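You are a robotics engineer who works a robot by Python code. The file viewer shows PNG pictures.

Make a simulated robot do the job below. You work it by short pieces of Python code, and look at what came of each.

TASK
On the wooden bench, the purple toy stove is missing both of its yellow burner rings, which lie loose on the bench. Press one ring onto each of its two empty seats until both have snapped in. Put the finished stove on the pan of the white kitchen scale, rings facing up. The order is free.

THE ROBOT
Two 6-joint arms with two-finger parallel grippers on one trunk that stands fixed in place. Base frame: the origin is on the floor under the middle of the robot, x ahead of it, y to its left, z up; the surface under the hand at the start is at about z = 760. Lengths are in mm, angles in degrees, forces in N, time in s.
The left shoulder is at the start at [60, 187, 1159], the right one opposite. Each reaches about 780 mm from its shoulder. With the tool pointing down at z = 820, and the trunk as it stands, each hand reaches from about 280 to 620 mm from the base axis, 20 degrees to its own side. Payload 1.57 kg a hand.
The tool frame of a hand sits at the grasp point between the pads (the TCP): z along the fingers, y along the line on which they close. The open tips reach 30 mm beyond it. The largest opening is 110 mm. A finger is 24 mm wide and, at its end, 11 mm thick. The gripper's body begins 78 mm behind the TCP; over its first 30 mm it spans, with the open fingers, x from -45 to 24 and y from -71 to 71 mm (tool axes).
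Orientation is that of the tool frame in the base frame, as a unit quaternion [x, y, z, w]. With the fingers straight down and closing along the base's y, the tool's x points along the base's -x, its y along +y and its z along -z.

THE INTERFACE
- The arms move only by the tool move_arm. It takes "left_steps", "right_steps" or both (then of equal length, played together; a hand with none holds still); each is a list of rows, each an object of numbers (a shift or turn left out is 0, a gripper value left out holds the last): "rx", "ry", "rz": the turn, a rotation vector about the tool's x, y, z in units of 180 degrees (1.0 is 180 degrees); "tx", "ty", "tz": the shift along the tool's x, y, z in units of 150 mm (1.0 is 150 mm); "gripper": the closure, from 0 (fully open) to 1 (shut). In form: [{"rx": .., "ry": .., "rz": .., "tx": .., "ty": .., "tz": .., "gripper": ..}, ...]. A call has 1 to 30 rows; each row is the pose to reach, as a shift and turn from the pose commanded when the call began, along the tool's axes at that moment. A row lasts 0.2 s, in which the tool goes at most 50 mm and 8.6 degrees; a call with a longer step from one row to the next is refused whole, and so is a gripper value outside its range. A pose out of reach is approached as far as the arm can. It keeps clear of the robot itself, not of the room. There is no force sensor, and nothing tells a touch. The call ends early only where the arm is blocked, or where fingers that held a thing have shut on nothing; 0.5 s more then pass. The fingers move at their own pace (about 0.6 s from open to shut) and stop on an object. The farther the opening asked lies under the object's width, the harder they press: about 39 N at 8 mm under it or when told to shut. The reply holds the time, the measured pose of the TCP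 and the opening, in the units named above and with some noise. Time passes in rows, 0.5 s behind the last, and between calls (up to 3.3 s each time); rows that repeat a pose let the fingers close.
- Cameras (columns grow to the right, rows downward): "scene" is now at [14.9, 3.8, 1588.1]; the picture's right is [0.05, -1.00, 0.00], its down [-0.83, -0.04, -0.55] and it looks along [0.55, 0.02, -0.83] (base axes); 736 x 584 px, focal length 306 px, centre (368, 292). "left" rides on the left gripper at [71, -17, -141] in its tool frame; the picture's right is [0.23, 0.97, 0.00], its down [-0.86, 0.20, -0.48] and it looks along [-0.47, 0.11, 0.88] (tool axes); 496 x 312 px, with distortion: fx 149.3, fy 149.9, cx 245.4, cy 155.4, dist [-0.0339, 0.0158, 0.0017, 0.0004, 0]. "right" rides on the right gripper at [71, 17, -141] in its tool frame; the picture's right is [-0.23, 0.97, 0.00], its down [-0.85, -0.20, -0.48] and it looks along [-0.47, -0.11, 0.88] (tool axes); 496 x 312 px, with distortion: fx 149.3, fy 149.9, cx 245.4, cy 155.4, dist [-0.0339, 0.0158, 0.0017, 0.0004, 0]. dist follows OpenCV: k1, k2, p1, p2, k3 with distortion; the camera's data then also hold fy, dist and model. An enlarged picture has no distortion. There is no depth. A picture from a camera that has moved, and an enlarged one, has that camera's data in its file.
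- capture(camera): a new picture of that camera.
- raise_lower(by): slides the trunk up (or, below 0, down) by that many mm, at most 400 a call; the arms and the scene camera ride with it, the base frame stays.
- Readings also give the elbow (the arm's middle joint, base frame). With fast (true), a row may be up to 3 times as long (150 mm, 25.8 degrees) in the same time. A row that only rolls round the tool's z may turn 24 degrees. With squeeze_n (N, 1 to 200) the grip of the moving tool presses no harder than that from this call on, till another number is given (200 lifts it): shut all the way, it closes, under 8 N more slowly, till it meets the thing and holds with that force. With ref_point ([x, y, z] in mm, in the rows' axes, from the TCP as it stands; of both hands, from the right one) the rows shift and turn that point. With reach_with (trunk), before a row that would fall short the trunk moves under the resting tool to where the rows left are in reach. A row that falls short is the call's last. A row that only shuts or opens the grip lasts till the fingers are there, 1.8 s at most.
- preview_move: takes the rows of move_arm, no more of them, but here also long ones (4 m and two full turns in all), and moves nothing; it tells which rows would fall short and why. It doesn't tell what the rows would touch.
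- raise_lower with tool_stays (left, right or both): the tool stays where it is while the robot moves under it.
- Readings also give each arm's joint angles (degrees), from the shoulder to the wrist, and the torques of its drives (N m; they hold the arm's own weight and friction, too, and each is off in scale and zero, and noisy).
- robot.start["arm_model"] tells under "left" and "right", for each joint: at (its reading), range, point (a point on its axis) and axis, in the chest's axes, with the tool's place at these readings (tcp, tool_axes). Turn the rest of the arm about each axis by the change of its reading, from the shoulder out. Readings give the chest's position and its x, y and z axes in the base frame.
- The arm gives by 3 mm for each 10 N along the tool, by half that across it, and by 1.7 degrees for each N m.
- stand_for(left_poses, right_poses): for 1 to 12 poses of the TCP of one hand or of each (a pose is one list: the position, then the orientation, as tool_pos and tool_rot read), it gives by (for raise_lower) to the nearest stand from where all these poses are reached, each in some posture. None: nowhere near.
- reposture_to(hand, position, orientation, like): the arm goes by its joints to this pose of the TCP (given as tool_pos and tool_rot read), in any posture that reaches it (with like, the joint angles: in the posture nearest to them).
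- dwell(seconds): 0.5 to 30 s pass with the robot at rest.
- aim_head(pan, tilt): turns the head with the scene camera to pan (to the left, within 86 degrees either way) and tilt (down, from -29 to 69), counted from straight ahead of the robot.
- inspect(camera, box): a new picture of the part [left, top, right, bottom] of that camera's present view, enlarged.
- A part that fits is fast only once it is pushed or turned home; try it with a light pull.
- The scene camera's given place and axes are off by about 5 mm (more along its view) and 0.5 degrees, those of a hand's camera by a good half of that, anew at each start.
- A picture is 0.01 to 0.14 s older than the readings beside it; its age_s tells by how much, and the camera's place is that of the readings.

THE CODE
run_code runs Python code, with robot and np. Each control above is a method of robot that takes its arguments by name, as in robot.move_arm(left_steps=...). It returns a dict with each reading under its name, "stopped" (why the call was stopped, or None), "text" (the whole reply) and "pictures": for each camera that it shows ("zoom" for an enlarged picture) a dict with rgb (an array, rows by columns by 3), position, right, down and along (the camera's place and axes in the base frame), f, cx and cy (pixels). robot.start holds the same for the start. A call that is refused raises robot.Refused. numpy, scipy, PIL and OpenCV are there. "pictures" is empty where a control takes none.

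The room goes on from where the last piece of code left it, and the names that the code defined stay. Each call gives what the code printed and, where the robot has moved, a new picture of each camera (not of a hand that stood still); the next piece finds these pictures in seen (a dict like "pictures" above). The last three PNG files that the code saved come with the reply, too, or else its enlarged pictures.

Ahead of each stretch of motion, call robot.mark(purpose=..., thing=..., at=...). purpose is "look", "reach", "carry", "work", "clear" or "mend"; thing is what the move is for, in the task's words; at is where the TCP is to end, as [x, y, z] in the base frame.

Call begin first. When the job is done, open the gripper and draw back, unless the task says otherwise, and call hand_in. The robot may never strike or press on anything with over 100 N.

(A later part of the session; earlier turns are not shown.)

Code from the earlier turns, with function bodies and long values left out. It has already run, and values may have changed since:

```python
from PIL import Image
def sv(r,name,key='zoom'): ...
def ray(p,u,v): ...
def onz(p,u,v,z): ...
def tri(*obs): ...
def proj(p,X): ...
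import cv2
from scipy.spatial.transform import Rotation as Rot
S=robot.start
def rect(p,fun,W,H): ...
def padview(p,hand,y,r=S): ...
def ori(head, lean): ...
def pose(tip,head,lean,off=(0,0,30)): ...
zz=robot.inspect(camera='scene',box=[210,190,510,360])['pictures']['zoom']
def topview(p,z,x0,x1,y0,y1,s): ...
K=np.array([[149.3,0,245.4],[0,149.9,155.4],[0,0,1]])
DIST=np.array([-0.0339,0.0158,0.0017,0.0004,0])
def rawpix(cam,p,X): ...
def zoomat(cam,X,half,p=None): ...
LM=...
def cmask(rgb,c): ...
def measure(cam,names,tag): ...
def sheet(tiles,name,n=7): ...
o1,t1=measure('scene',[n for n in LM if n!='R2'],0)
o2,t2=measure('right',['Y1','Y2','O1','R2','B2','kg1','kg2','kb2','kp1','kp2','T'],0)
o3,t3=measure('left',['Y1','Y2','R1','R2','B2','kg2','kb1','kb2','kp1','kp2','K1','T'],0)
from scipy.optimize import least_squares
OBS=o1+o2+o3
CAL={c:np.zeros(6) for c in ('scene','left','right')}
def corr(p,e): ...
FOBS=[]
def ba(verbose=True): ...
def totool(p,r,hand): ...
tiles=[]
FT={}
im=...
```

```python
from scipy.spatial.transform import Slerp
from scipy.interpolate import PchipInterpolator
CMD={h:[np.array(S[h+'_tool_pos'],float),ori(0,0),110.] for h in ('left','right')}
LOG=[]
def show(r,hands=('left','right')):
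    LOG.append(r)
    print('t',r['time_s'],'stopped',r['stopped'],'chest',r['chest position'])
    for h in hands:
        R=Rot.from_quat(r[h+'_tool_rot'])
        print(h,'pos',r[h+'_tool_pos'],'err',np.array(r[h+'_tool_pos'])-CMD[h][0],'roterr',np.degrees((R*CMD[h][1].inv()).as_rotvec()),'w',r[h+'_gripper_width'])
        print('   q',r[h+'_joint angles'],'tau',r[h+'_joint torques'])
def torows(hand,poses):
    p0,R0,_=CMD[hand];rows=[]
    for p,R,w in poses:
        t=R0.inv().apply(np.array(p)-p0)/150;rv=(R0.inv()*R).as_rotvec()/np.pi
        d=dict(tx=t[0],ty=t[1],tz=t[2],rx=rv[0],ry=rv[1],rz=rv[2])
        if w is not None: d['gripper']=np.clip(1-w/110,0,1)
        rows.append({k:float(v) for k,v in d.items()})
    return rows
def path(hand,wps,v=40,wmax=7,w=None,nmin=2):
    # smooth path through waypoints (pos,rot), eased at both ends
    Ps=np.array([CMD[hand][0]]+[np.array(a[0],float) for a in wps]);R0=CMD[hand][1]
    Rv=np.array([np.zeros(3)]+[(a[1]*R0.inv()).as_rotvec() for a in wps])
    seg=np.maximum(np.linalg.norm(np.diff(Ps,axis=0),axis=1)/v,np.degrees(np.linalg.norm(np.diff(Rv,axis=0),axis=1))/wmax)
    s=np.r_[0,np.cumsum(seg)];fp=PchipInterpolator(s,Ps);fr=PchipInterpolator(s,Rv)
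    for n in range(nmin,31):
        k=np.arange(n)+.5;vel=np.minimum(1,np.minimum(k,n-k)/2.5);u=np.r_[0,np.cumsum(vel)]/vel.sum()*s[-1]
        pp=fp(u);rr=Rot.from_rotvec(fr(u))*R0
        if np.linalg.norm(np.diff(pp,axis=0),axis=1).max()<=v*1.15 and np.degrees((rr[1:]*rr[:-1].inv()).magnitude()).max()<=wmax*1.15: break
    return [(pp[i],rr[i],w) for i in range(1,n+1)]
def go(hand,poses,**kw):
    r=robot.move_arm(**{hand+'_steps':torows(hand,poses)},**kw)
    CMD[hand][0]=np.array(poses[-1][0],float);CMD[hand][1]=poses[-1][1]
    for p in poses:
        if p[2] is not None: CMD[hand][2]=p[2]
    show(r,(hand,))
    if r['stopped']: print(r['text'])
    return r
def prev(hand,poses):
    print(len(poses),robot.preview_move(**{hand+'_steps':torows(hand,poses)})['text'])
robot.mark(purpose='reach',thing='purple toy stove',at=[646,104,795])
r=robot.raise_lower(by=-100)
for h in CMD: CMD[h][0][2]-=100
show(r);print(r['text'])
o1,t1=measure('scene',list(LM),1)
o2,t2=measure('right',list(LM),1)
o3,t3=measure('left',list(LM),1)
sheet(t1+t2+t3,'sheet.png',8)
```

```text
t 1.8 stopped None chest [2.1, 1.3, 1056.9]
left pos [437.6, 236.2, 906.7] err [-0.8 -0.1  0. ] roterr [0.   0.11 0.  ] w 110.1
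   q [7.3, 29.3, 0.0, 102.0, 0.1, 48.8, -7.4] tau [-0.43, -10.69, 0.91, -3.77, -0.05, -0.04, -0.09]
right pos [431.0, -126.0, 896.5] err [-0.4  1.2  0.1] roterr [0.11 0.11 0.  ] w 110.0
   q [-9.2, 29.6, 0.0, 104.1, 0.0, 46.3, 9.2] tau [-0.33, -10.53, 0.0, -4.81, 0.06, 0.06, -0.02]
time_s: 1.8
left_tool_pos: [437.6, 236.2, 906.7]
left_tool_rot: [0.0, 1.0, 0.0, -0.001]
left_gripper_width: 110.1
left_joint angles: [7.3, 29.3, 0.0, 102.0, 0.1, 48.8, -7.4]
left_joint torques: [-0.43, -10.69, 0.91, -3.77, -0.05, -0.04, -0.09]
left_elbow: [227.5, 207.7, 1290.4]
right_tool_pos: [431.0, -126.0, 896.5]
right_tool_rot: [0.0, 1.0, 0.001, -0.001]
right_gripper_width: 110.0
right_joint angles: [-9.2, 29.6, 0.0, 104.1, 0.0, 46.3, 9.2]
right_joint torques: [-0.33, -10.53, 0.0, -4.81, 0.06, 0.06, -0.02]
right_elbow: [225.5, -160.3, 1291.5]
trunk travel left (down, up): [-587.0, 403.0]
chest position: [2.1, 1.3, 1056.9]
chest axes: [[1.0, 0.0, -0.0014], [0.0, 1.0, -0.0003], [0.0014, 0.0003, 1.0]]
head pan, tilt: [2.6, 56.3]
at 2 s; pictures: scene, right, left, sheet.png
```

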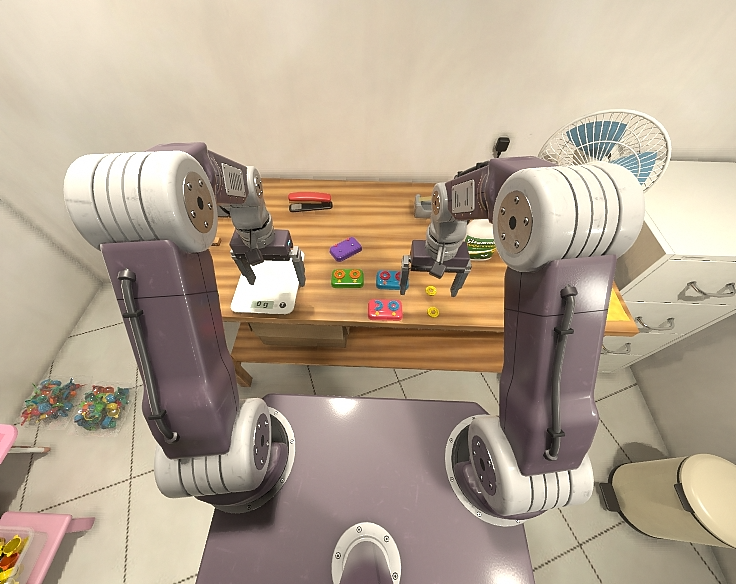

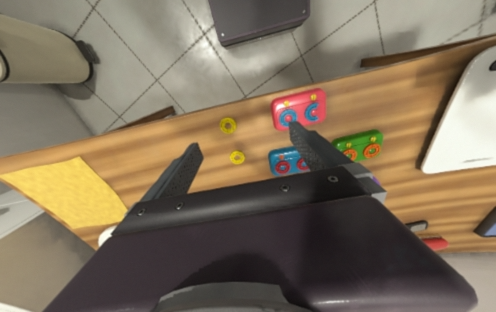

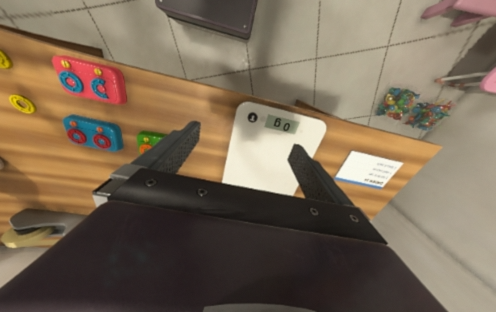

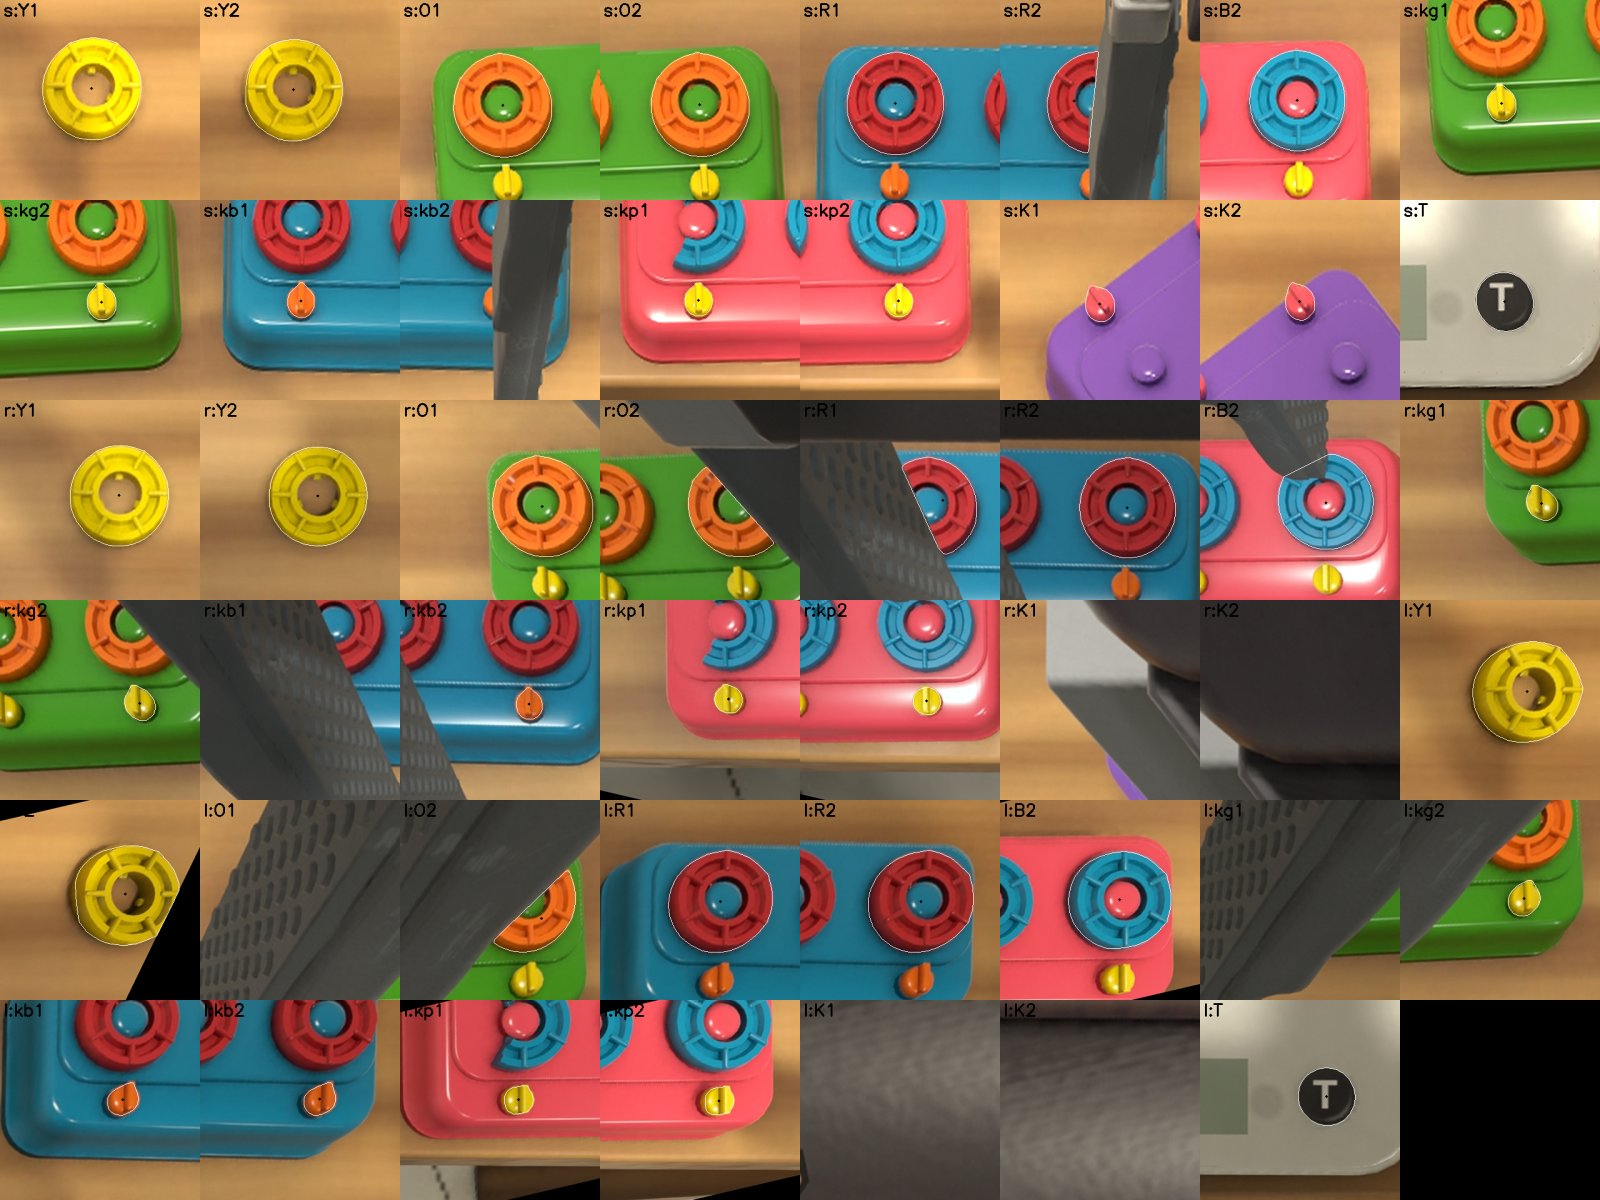

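```python
def keep(o,bad): return [a for a in o if a['n'] not in bad]
OBS+=keep(o1,['R2','kb2'])+keep(o2,['O2','R1','B2','kb1','K1','K2'])+keep(o3,['Y2','O1','O2','kg1','K1','K2'])
C,V,P=ba()
for n in P: LM[n]=(list(P[n]),)+LM[n][1:]
for c in ('scene','left','right'): print([np.round(seen[c][k],4).tolist() for k in ('position','right','down','along')])
pz=corr(zoomat('right',[432,-30,775],40),CAL['right'])
im=topview(pz,P['Y1'][2]-2,385,485,-95,35,6)
pz2=corr(zoomat('scene',[653,96,775],24),CAL['scene'])
im2=topview(pz2,P['Y1'][2]-2,600,700,30,160,6)
Image.fromarray(np.hstack([im,im2])).save('top.png')
```

```text
rms 0.3167996014054611 max 1.6062343151123684
scene [-0.65  2.54  1.92  0.19  0.54  0.27] [2.32 2.06 3.12 0.12 0.16 0.15]
left [-0.68 -0.48  1.5  -0.03 -0.13 -0.03] [1.66 1.65 2.79 0.11 0.13 0.16]
right [ 0.65  0.96 -2.86 -0.08  0.13 -0.18] [1.63 1.66 2.78 0.16 0.13 0.16]
('left', 0) [-0.23  0.06 -0.04 -0.   -0.01  0.01]
('left', 1) [ 0.21 -0.07  0.05  0.    0.   -0.01]
('right', 0) [-0.07  0.1   0.11 -0.05 -0.04 -0.08]
('right', 1) [ 0.08 -0.08 -0.12  0.04  0.05  0.05]
('scene', 0) [ 0.01  0.02 -0.04  0.    0.01  0.01]
('scene', 1) [-0.01 -0.    0.04  0.01  0.01  0.  ]
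B2 [441.15 -52.96 783.21] [1.99 1.65 2.89]
K1 [651.66 122.01 782.6 ] [2.29 1.87 2.89]
K2 [678.28  86.89 782.6 ] [2.35 1.91 2.89]
O1 [540.36 100.98 783.21] [2.08 1.72 2.9 ]
O2 [542.34  56.92 783.21] [2.08 1.71 2.9 ]
R1 [541.31 -29.41 783.21] [2.09 1.72 2.9 ]
R2 [540.39 -73.47 783.22] [2.11 1.75 2.9 ]
T [431.16 244.29 782.89] [2.05 1.75 2.91]
Y1 [ 505.34 -161.35  766.3 ] [2.15 1.84 2.96]
Y2 [ 435.19 -161.11  766.23] [2.07 1.79 2.96]
kb1 [516.48 -28.89 782.59] [2.07 1.7  2.89]
kb2 [515.47 -72.94 782.58] [2.09 1.73 2.89]
kg1 [515.5   99.71 782.6 ] [2.05 1.7  2.89]
kg2 [517.59  55.72 782.59] [2.05 1.67 2.89]
kp1 [415.6   -9.26 782.62] [1.96 1.61 2.89]
kp2 [416.14 -53.3  782.62] [1.98 1.64 2.89]
[[14.6, 3.8, 1487.9], [0.0451, -0.999, 0.0002], [-0.8323, -0.0377, -0.5531], [0.5526, 0.0247, -0.8331]]
[[368.4, 218.2, 1047.5], [-0.2269, 0.9739, -0.0004], [0.8559, 0.1997, 0.4769], [0.4646, 0.1078, -0.879]]
[[360.2, -110.9, 1037.0], [0.2275, 0.9738, -0.0022], [0.8559, -0.1988, 0.4773], [0.4644, -0.1104, -0.8787]]
at 2 s; pictures: top.png
```

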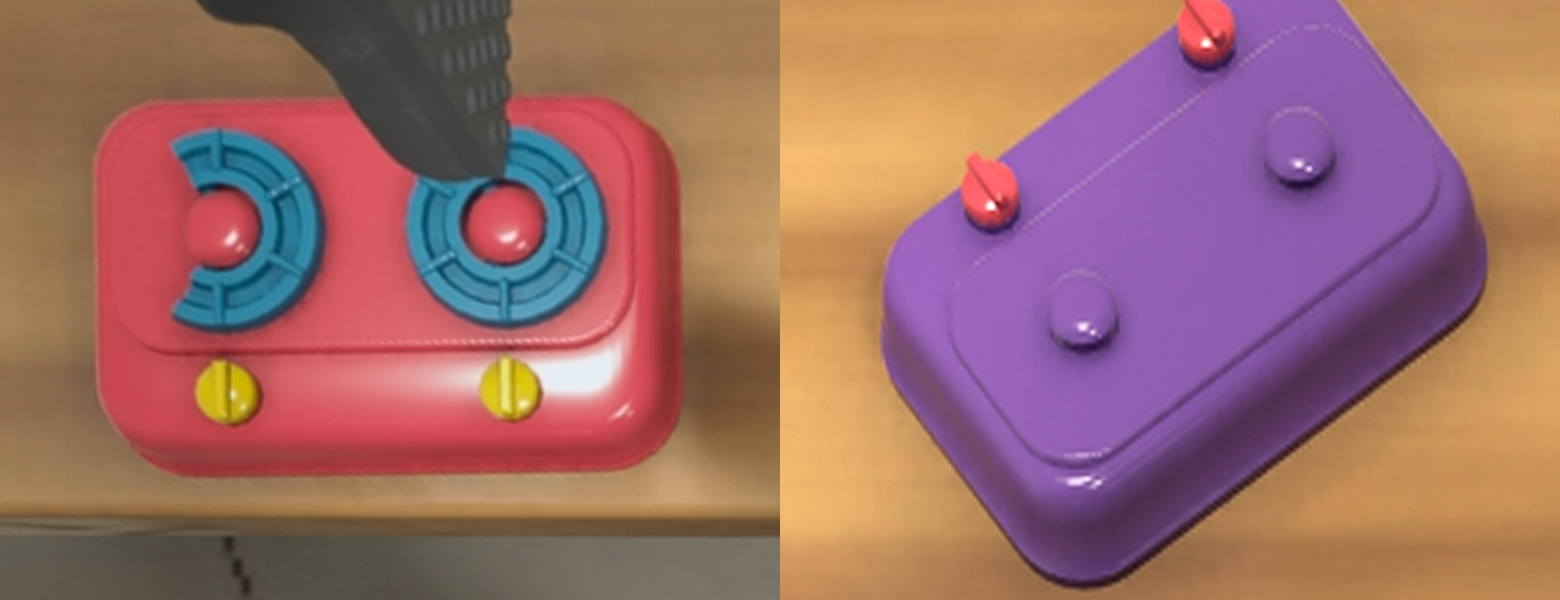

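```python
ZB=763.5
SC=np.array([649.4,92.6]);HS=-52.8;LEAN=35
def hv(h): return np.array([np.cos(np.radians(h)),np.sin(np.radians(h)),0])
def lgrasp(c,h,zb,lift=3):
    R=ori(h,LEAN);corner=np.r_[c[0],c[1],zb+lift]-3*hv(h)
    return corner-R.apply([12,0,30]),R
pg,Rg=lgrasp(SC,HS,ZB)
pre=pg+np.array([0,0,40])-22*hv(HS)
print(pg,pre)
ps=path('left',[(pre,Rg)],w=78)
prev('left',ps)
pp,Rp=lgrasp([447,105],-90,ZB)
pf,Rf=lgrasp([535,300],-60,782)
prev('left',[(pre,Rg,None),(pg,Rg,None),(pg+[0,0,55],Rg,None),(pp+[0,0,55],Rp,None),(pp,Rp,None),(pp+[0,120,85],Rp,None),(pf+[0,0,30],Rf,None),(pf,Rf,None)])
prev('right',[(np.array(a),ori(42,0),None) for a in ([435,-161,830],[435,-161,794],[435,-161,850],[437,127,850],[437,127,795],[437,127,850],[505,-161,850],[505,-161,794])])
```

```text
[643.13 100.87 797.96] [629.82 118.39 837.96]
11 every row is in reach
8 every row is in reach
8 right hand would fall short: row 5 (row 5: the arm would meet the other arm; short by 7.0 mm and 0.0 degrees; another posture of the arm reaches the last pose; with reach_with the robot looks for a place from which the rows are in reach)
at 2 s; pictures: scene
```

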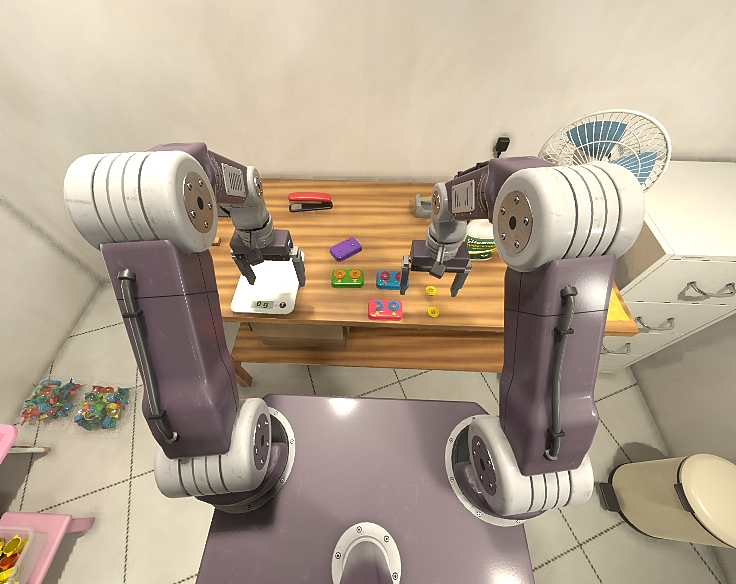

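```python
robot.mark(purpose='reach',thing='purple toy stove',at=[float(x) for x in pg])
r=go('left',ps)
o3,t3=measure('left',list(LM),2)
sheet(t3,'sheet.png',8)
pz=zoomat('left',[645,98,785],55);Image.fromarray(pz['rgb']).resize((992,624),Image.LANCZOS).save('a.png')
```

```text
t 5.2 stopped None chest [1.9, 0.4, 1057.6]
left pos [628.9, 117.6, 841.2] err [-0.92 -0.79  3.24] roterr [-0.08 -0.01  0.14] w 78.2
   q [5.0, 60.8, 0.0, 67.2, 47.0, 41.7, -90.9] tau [-0.36, -16.05, 0.77, -3.92, 0.5, 0.01, -0.03]
at 5 s; pictures: scene, left, sheet.png, a.png
```

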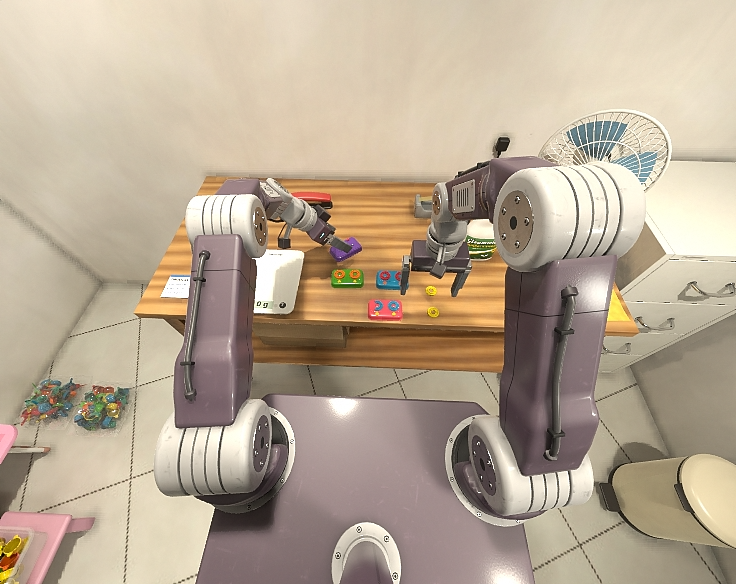

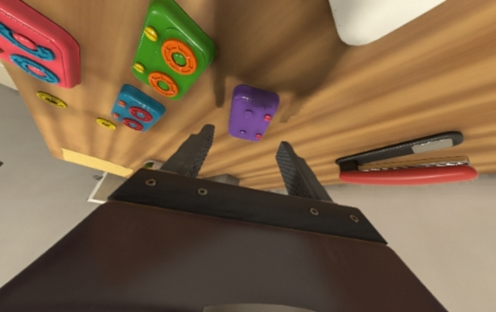

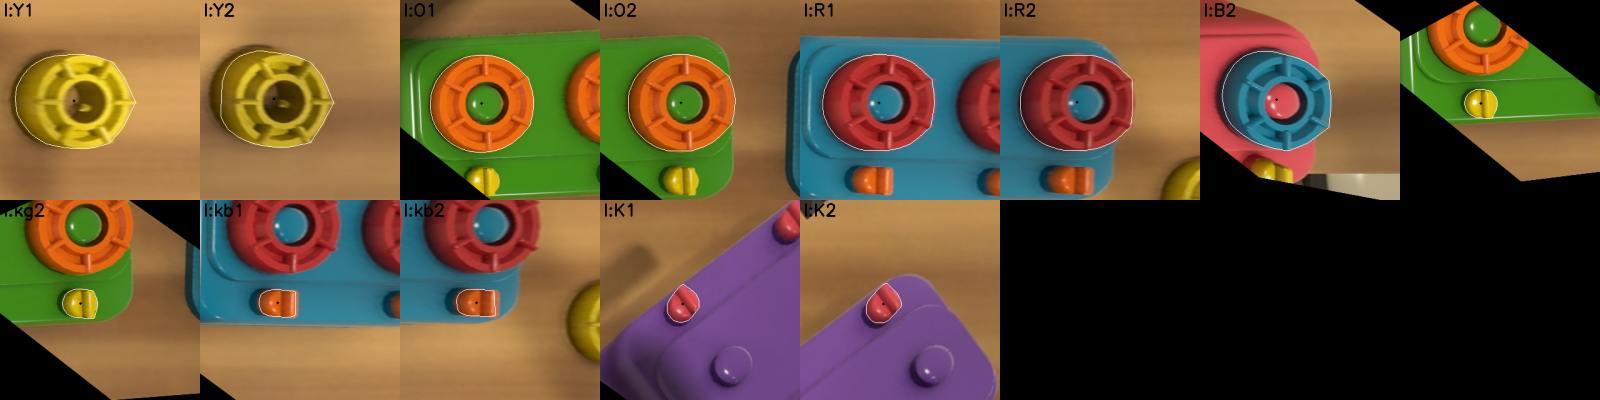

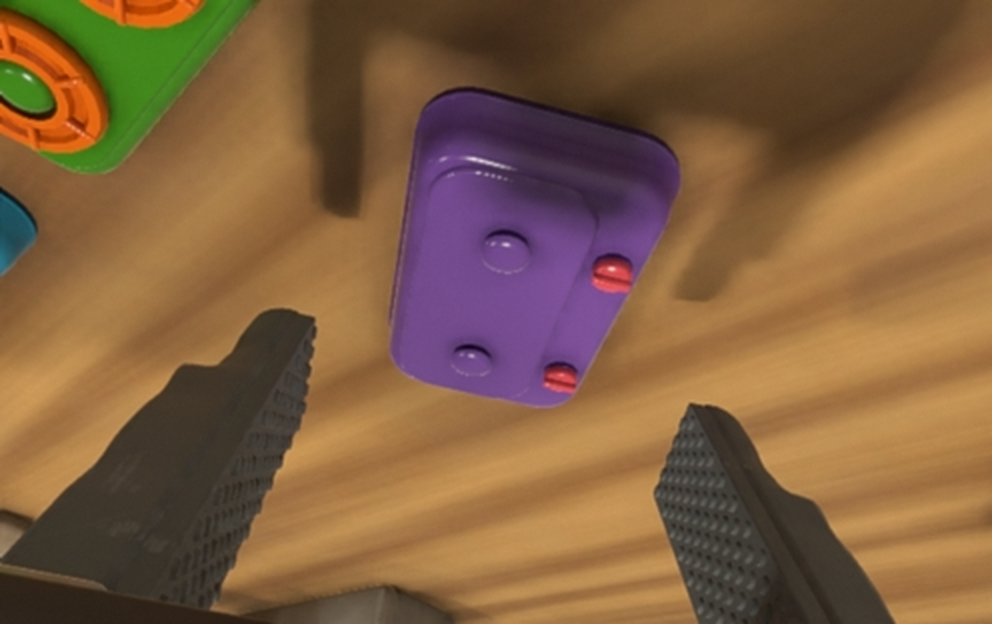

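```python
OBS+=keep(o3,['Y1','Y2','B2','R2','kb2'])
for rr,pc in ((S,S['pictures']['left']),(LOG[-1],seen['left']),(LOG[-1],pz)):
    q=totool(pc,rr,'left');print([np.round(q[k],4).tolist() for k in ('position','right','down','along')])
C,V,P=ba()
def nominal(p,hand):
    s=1 if hand=='left' else -1
    R=np.array([[0.228*s,0.9736,0.0],[-0.8548,0.2003*s,-0.4787],[-0.4661,0.1092*s,0.878]]).T
    U,_,Vt=np.linalg.svd(R);R=U@Vt
    q=dict(p);q['position']=np.array([70.9,-17.1*s,-140.6]);q['right'],q['down'],q['along']=R.T
    return q
def onplane(q,u,v,ax,val):
    o,d=ray(q,u,v);return o+d*(val-o[ax])/d[ax]
for hand,p,pts in (('left',pz,[(157.3,158.7),(345.7,202.2),(151,197),(327.5,246)]),('left',FT['left',-55],[(253,99),(247,207)]),('left',FT['left',55],[(277,107),(236,205)]),('right',FT['right',-55],[(219,100),(258,195)]),('right',FT['right',55],[(233,94),(245,200)])):
    q=corr(nominal(p,hand),CAL[hand]);print(hand,[onplane(q,u,v,2,30) for u,v in pts])
```

```text
[[70.3, -17.2, -139.9], [0.2273, 0.9739, 0.0021], [-0.8553, 0.2007, -0.4776], [-0.4655, 0.1068, 0.8786]]
[[71.3943, -16.055, -139.5486], [0.2271, 0.9739, 0.0], [-0.8543, 0.1993, -0.4801], [-0.4675, 0.1089, 0.8772]]
[[71.3943, -16.055, -139.5486], [0.2271, 0.9739, 0.0], [-0.8543, 0.1993, -0.4801], [-0.4675, 0.1089, 0.8772]]
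rms 0.35936646086884166 max 1.5377136952578117
scene [-1.47  2.6   5.81  0.19  0.51  0.18] [2.21 1.94 2.26 0.11 0.15 0.13]
left [ 0.01 -0.42  5.39 -0.01 -0.07 -0.14] [1.09 1.42 1.38 0.09 0.12 0.12]
right [ 2.32  1.22  0.9  -0.07  0.17 -0.28] [1.28 1.25 1.36 0.15 0.13 0.14]
('left', 0) [-0.18  0.08 -0.08 -0.02 -0.01  0.02]
('left', 1) [ 0.26 -0.05  0.01 -0.01 -0.   -0.01]
('left', 2) [-0.06 -0.03  0.09  0.03  0.01 -0.02]
('right', 0) [-0.06  0.11  0.12 -0.05 -0.03 -0.08]
('right', 1) [ 0.1  -0.09 -0.11  0.04  0.05  0.05]
('scene', 0) [ 0.    0.02 -0.03  0.    0.01  0.01]
('scene', 1) [-0.01 -0.    0.04  0.01  0.01 -0.  ]
B2 [443.32 -51.63 779.93] [0.72 1.14 1.7 ]
K1 [653.45 123.69 779.37] [0.91 1.39 1.7 ]
K2 [680.11  88.54 779.37] [0.97 1.41 1.7 ]
O1 [542.23 102.51 779.91] [0.72 1.23 1.7 ]
O2 [544.41  58.42 779.9 ] [0.71 1.21 1.7 ]
R1 [543.47 -27.92 779.91] [0.73 1.2  1.7 ]
R2 [542.59 -71.95 779.92] [0.76 1.22 1.7 ]
T [432.71 245.54 779.75] [0.92 1.29 1.74]
Y1 [ 507.73 -159.92  762.98] [0.83 1.28 1.75]
Y2 [ 437.57 -159.81  762.92] [0.82 1.25 1.75]
kb1 [518.49 -27.37 779.36] [0.73 1.18 1.7 ]
kb2 [517.65 -71.45 779.34] [0.76 1.21 1.7 ]
kg1 [517.28 101.21 779.35] [0.73 1.21 1.7 ]
kg2 [519.46  57.21 779.35] [0.71 1.18 1.7 ]
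kp1 [417.67  -7.96 779.38] [0.73 1.11 1.7 ]
kp2 [418.3  -52.   779.38] [0.74 1.14 1.7 ]
left [array([ 10.48, -39.38,  30.  ]), array([10.01, 41.92, 30.  ]), array([ -6.87, -39.76,  30.  ]), array([-12.26,  41.28,  30.  ])]
left [array([ 10.58, -55.54,  30.  ]), array([-12.05, -54.76,  30.  ])]
left [array([10.12, 57.76, 30.  ]), array([-13.59,  57.99,  30.  ])]
right [array([  9.3 , -56.03,  30.  ]), array([-14.3 , -56.17,  30.  ])]
right [array([ 9.46, 57.44, 30.  ]), array([-13.61,  57.96,  30.  ])]
at 5 s; pictures: none, as the robot has not moved
```

```python
FOBS=[]
for hand,p,pts in (('left',pz,[(157.3,158.7,11.5,-40.5),(345.7,202.2,11.5,40.5),(327.5,246,-11.5,40.5)]),('left',FT['left',-55],[(253,99,11.5,-56.4),(247,207,-11.5,-56)]),('left',FT['left',55],[(277,107,11.5,56.4),(236,205,-11.5,56.4)]),('right',FT['right',-55],[(219,100,11.5,-56.4),(258,195,-11.5,-56.4)]),('right',FT['right',55],[(233,94,11.5,56.4),(245,200,-11.5,56.4)])):
    for u,v,x,y in pts: FOBS.append(dict(cam=hand,p=nominal(p,hand),uv=np.array([u,v]),X=np.array([x,y,30.]),s=0.7))
C,V,P=ba()
for n in P: LM[n]=(list(P[n]),)+LM[n][1:]
a=P['K2']-P['K1'];HS=np.degrees(np.arctan2(a[1],a[0]));SC=((P['K1']+P['K2'])/2-19.6*hv(HS+90))[:2];ZB=P['Y1'][2]-2.6
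print(HS,SC,ZB)
def outline(c,h,z,L=47.5,W=29.5,r=11):
    pts=[]
    for sx,sy,a0 in ((1,1,0),(-1,1,90),(-1,-1,180),(1,-1,270)):
        for t in np.radians(np.linspace(a0,a0+90,8)):
            pts.append(np.r_[c[0],c[1],z]+hv(h)*(sx*(L-r)+r*np.cos(t))+hv(h+90)*(sy*(W-r)+r*np.sin(t)))
    return np.array(pts)
def draw(p,curves,k=2,name=None):
    im=np.array(Image.fromarray(p['rgb']).resize((p['rgb'].shape[1]*k,p['rgb'].shape[0]*k),Image.LANCZOS))
    cols=[(255,0,0),(0,255,255),(255,255,255),(0,0,255)]
    for i,c in enumerate(curves): cv2.polylines(im,[np.round(((proj(p,c)+.5)*k-.5)*8).astype(np.int32)],True,cols[i%4],1,cv2.LINE_AA,3)
    if name: Image.fromarray(im).save(name)
    return im
draw(corr(pz,CAL['left']),[outline(SC,HS,ZB)],name='a.png');
```

```text
rms 0.38880670546592994 max 1.4586357409491024
scene [-0.4   4.45  5.92  0.21  0.5   0.22] [1.96 1.55 1.09 0.11 0.14 0.1 ]
left [-0.8  -1.72  5.79  0.01 -0.06 -0.11] [0.39 0.41 0.6  0.09 0.09 0.09]
right [ 1.03 -0.62  1.61 -0.1   0.17 -0.23] [0.5  0.6  0.59 0.14 0.11 0.09]
('left', 0) [-0.12  0.06 -0.09 -0.02  0.    0.04]
('left', 1) [ 0.38 -0.11  0.03 -0.    0.02  0.01]
('left', 2) [-0.18 -0.01  0.16  0.02 -0.02 -0.03]
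('right', 0) [-0.07  0.16  0.1  -0.07 -0.03 -0.08]
('right', 1) [ 0.14 -0.02 -0.07  0.02  0.06  0.04]
('scene', 0) [ 0.01  0.02 -0.05  0.    0.01  0.01]
('scene', 1) [-0.01  0.    0.06  0.01  0.01 -0.  ]
B2 [442.25 -52.56 778.48] [0.4  0.39 0.64]
K1 [652.68 122.8  777.92] [0.62 0.48 0.65]
K2 [679.35  87.62 777.93] [0.67 0.53 0.65]
O1 [541.34 101.65 778.46] [0.42 0.37 0.64]
O2 [543.49  57.53 778.45] [0.42 0.38 0.64]
R1 [542.49 -28.87 778.46] [0.43 0.41 0.64]
R2 [541.57 -72.92 778.46] [0.46 0.44 0.64]
T [431.86 244.84 778.24] [0.5  0.4  0.83]
Y1 [ 506.64 -160.91  761.48] [0.51 0.54 0.73]
Y2 [ 436.43 -160.76  761.42] [0.49 0.51 0.73]
kb1 [517.49 -28.31 777.91] [0.44 0.42 0.65]
kb2 [516.62 -72.41 777.89] [0.46 0.44 0.64]
kg1 [516.35 100.36 777.91] [0.43 0.38 0.64]
kg2 [518.51  56.31 777.91] [0.42 0.36 0.64]
kp1 [416.61  -8.86 777.94] [0.39 0.37 0.64]
kp2 [417.21 -52.92 777.94] [0.41 0.4  0.65]
-52.83982801742809 [650.4   93.37] 758.8751652975552
at 5 s; pictures: a.png
```

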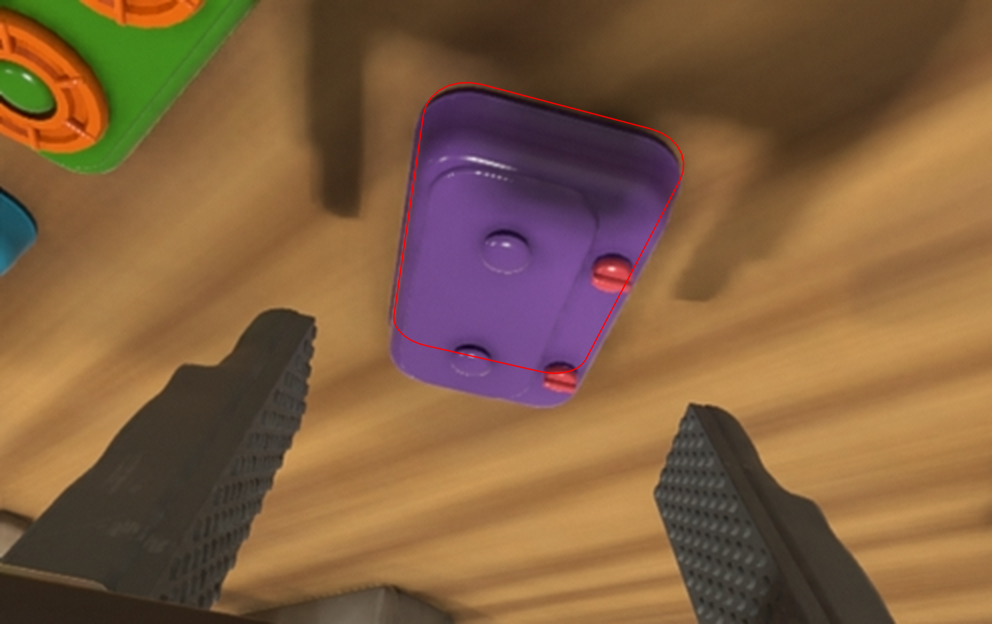

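```python
ZB=759.2;SC=SC-0.5*hv(HS+90)[:2]
def est(r,hand,pc=None):
    # average the tool reading with the pose implied by the camera data
    if pc is None: pc=r['pictures'].get(hand) or robot.capture(camera=hand)['pictures'][hand]
    n=nominal(pc,hand);Rn=np.stack([n['right'],n['down'],n['along']],1);Rc=np.stack([pc['right'],pc['down'],pc['along']],1)
    R=Rot.concatenate([Rot.from_matrix(Rc@Rn.T),Rot.from_quat(r[hand+'_tool_rot'])]).mean()
    p2=pc['position']-R.apply(n['position'])
    return (p2+np.array(r[hand+'_tool_pos']))/2,R
CMD['left'][0]=est(LOG[-1],'left',seen['left'])[0];print(CMD['left'][0])
pg,Rg=lgrasp(SC,HS,ZB,3)
robot.mark(purpose='reach',thing='purple toy stove',at=[float(x) for x in pg])
ps=path('left',[(pg,Rg)],v=16)+[(pg,Rg,0)]
r=go('left',ps,squeeze_n=22)
PG,RG=est(r,'left');print(pg,PG)
pz=zoomat('left',[645,98,775],45);draw(corr(pz,CAL['left']),[outline(SC,HS,ZB)],name='a.png');
pz2=zoomat('scene',[645,98,775],25);draw(corr(pz2,CAL['scene']),[outline(SC,HS,ZB)],1,name='b.png');
```

```text
[629.39 117.81 840.68]
t 8.2 stopped None chest [2.0, 0.3, 1057.6]
left pos [642.4, 101.3, 791.4] err [-1.33 -0.04 -2.26] roterr [-0.29  0.06  0.07] w 58.2
   q [3.0, 70.3, 0.0, 58.4, 47.7, 40.2, -90.1] tau [-0.12, -16.3, 0.88, -4.15, 0.37, 0.05, 0.0]
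[643.73 101.34 793.66] [643.46 101.   791.59]
at 8 s; pictures: scene, left, a.png, b.png
```

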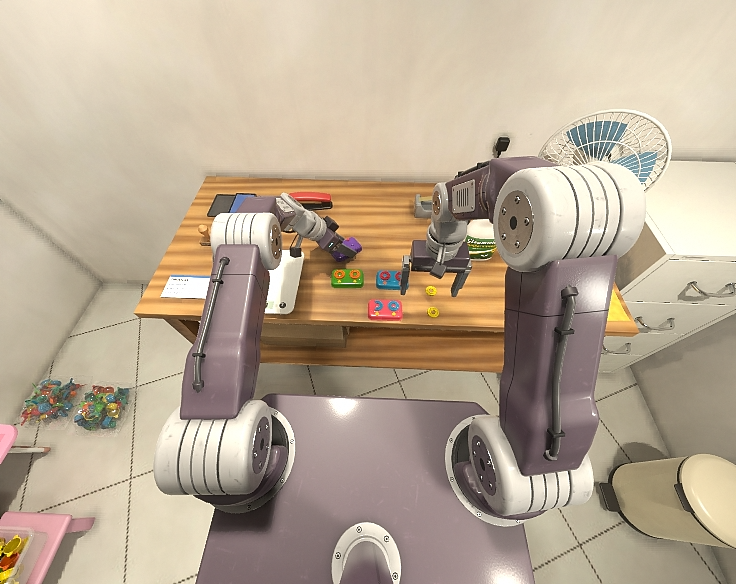

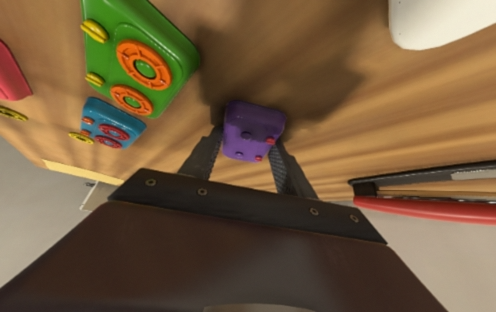

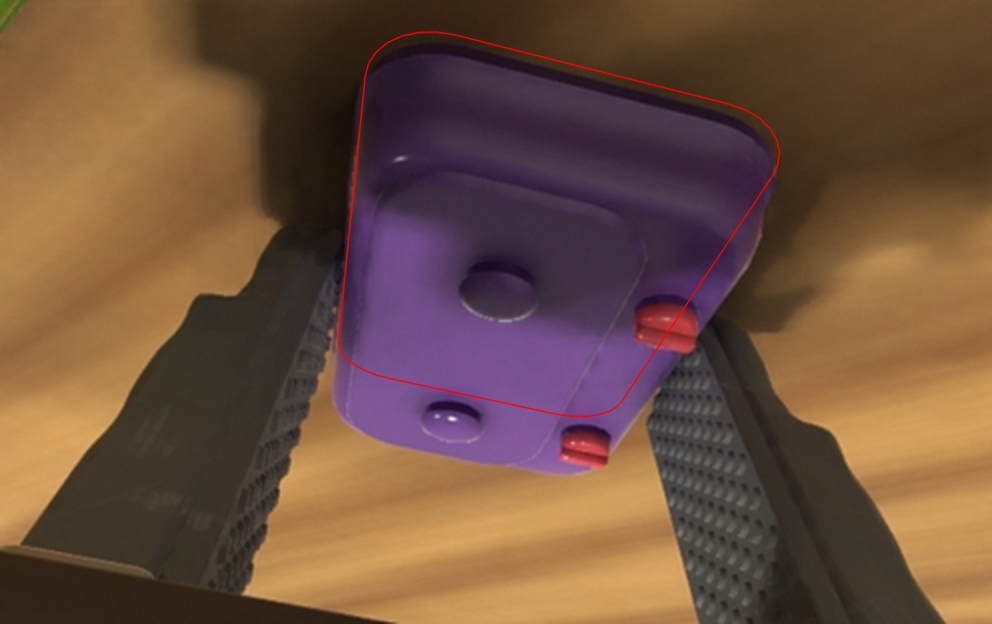

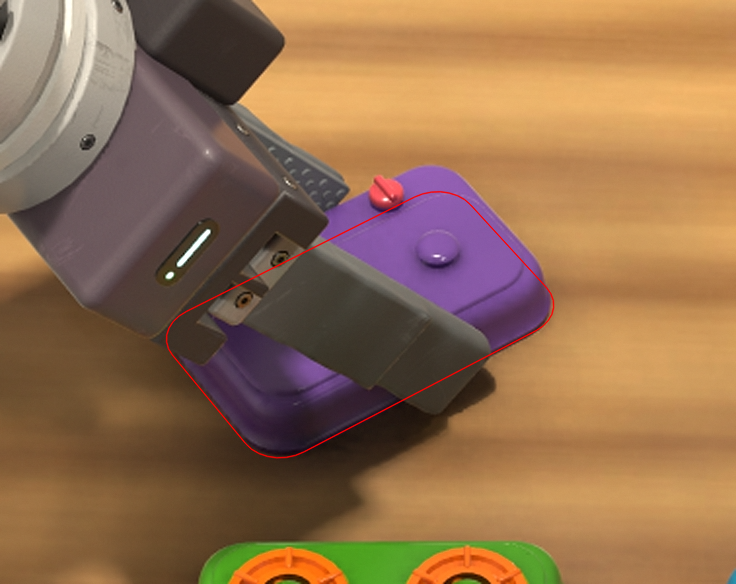

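```python
CMD['left'][0]=pg+np.array([0.1,0.2,-2.4])
stove_img=pz
pp,Rp=lgrasp([448,104],-90,ZB,0.9)
robot.mark(purpose='carry',thing='purple toy stove',at=[float(x) for x in pp])
p0=CMD['left'][0]
ps=path('left',[(p0+[-8,0,42],ori(HS,LEAN)),(np.array([545,108,852]),ori(-73,LEAN)),(pp+[8,0,45],ori(-89,LEAN)),(pp+[0,0,10],Rp)],v=30)
for p in ps: print(p[0])
r=go('left',ps)
print(est(r,'left')[0])
pz=zoomat('left',[448,110,785],45);draw(corr(pz,CAL['left']),[outline([448,104],-90,ZB+10)],name='a.png');
pz2=zoomat('scene',[448,104,775],35);draw(corr(pz2,CAL['scene']),[outline([448,104],-90,ZB+10)],1,name='b.png');
```

```text
[643.65 101.54 798.02]
[641.28 101.54 817.38]
[633.39 101.6  835.53]
[612.32 102.93 843.85]
[581.2  105.27 849.51]
[549.69 107.66 851.94]
[519.98 109.89 850.95]
[487.87 112.39 847.07]
[462.76 114.12 840.57]
[451.57 114.38 827.01]
[448.29 114.38 808.24]
[448.   114.38 801.56]
t 11.0 stopped None chest [1.7, 0.4, 1057.6]
left pos [446.3, 114.3, 800.8] err [-1.7  -0.08 -0.76] roterr [ 0.03  0.   -0.26] w 58.2
   q [9.8, 51.8, 0.0, 100.5, 50.4, 47.1, -141.6] tau [-0.12, -13.43, 0.71, -2.2, 0.38, 0.58, -0.08]
[447.12 113.85 801.45]
at 11 s; pictures: scene, left, a.png, b.png
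```

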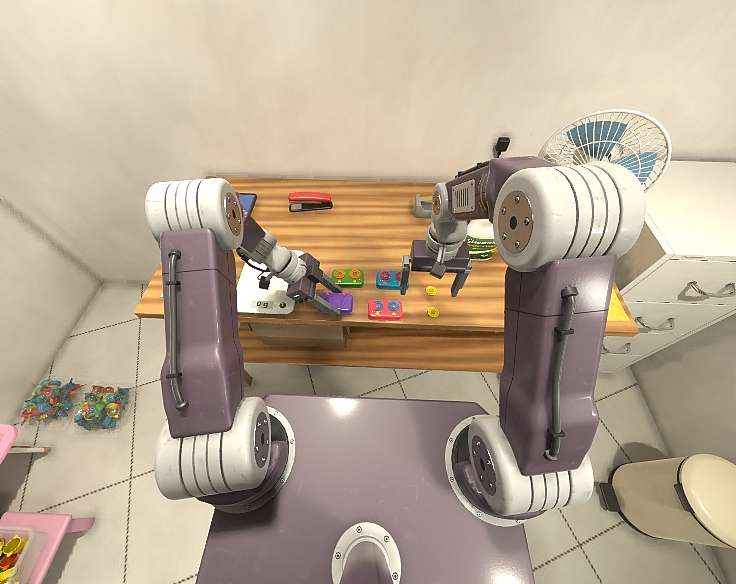

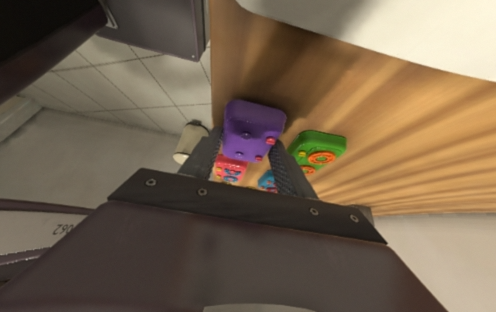

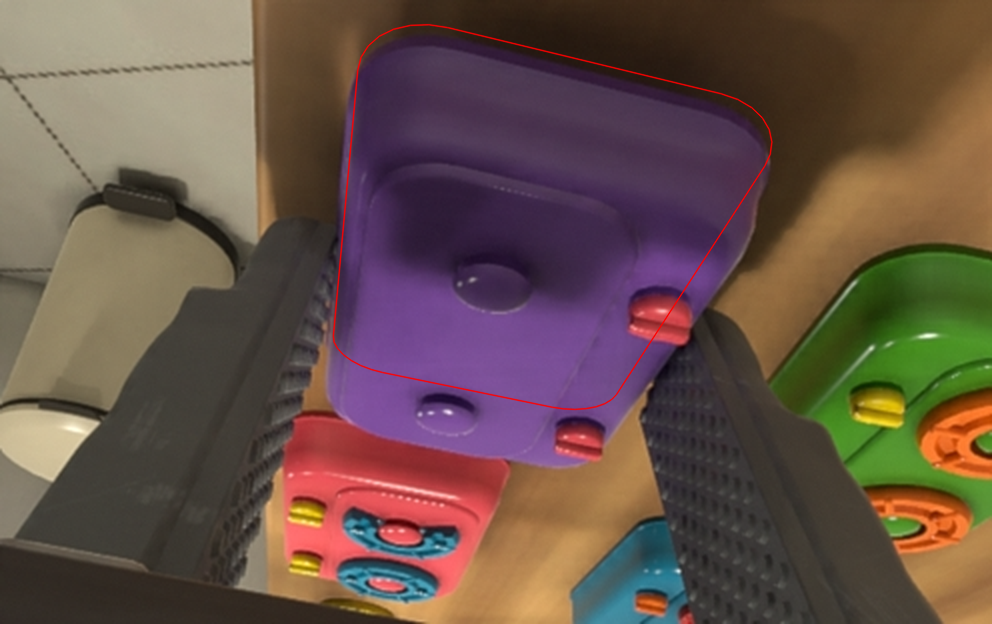

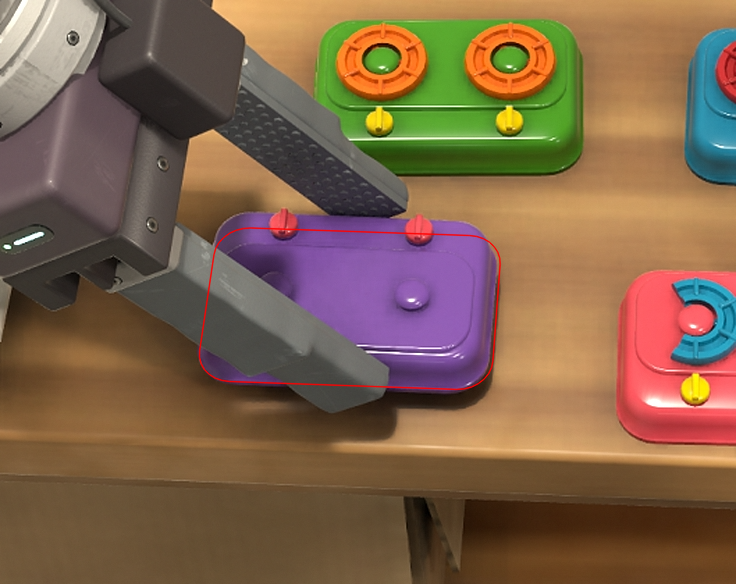

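```python
r=go('left',[(pp+[0,0,4],Rp,None),(pp+[0,0,-0.2],Rp,None)])
back=pp+[0,140,100]
robot.mark(purpose='clear',thing='purple toy stove',at=[float(x) for x in back])
ps=[(CMD['left'][0].copy(),Rp,73)]+path('left',[(pp+[0,25,32],Rp),(back,Rp)],v=36)
r=go('left',ps)
LM['K3']=([467,126,777.9],'r',5);LM['K4']=([467,82,777.9],'r',5)
nm=[n for n in LM if n not in('K1','K2')]
o1,t1=measure('scene',['K3','K4','O1','O2','Y1','Y2','B2','R1'],3)
o2,t2=measure('right',['K3','K4','O1','Y1','Y2','R2','kp1','kp2'],3)
o3,t3=measure('left',nm,3)
sheet(t1+t2+t3,'sheet.png',8)
prev('right',[(np.array(a),ori(42,0),None) for a in ([435,-161,830],[435,-161,790],[435,-161,850],[437,127,850],[437,127,790],[437,127,850],[505,-161,850],[505,-161,790])])
```

```text
t 11.7 stopped None chest [1.8, 0.5, 1057.6]
left pos [447.9, 115.1, 792.7] err [-0.1   0.72  1.34] roterr [-0.08  0.06 -0.36] w 58.2
   q [9.7, 53.5, 0.0, 99.8, 51.2, 46.6, -142.7] tau [0.36, -13.6, 0.82, -2.03, 0.3, 0.42, -0.07]
t 14.2 stopped None chest [1.5, 0.8, 1057.6]
left pos [448.6, 253.9, 891.5] err [ 0.6  -0.48 -0.06] roterr [-0.05  0.08 -0.28] w 72.8
   q [28.1, 45.5, 0.0, 86.1, 32.6, 70.1, -135.6] tau [0.47, -12.79, 0.87, -3.78, 0.35, 0.68, 0.0]
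8 every row is in reach
at 14 s; pictures: scene, left, sheet.png
```

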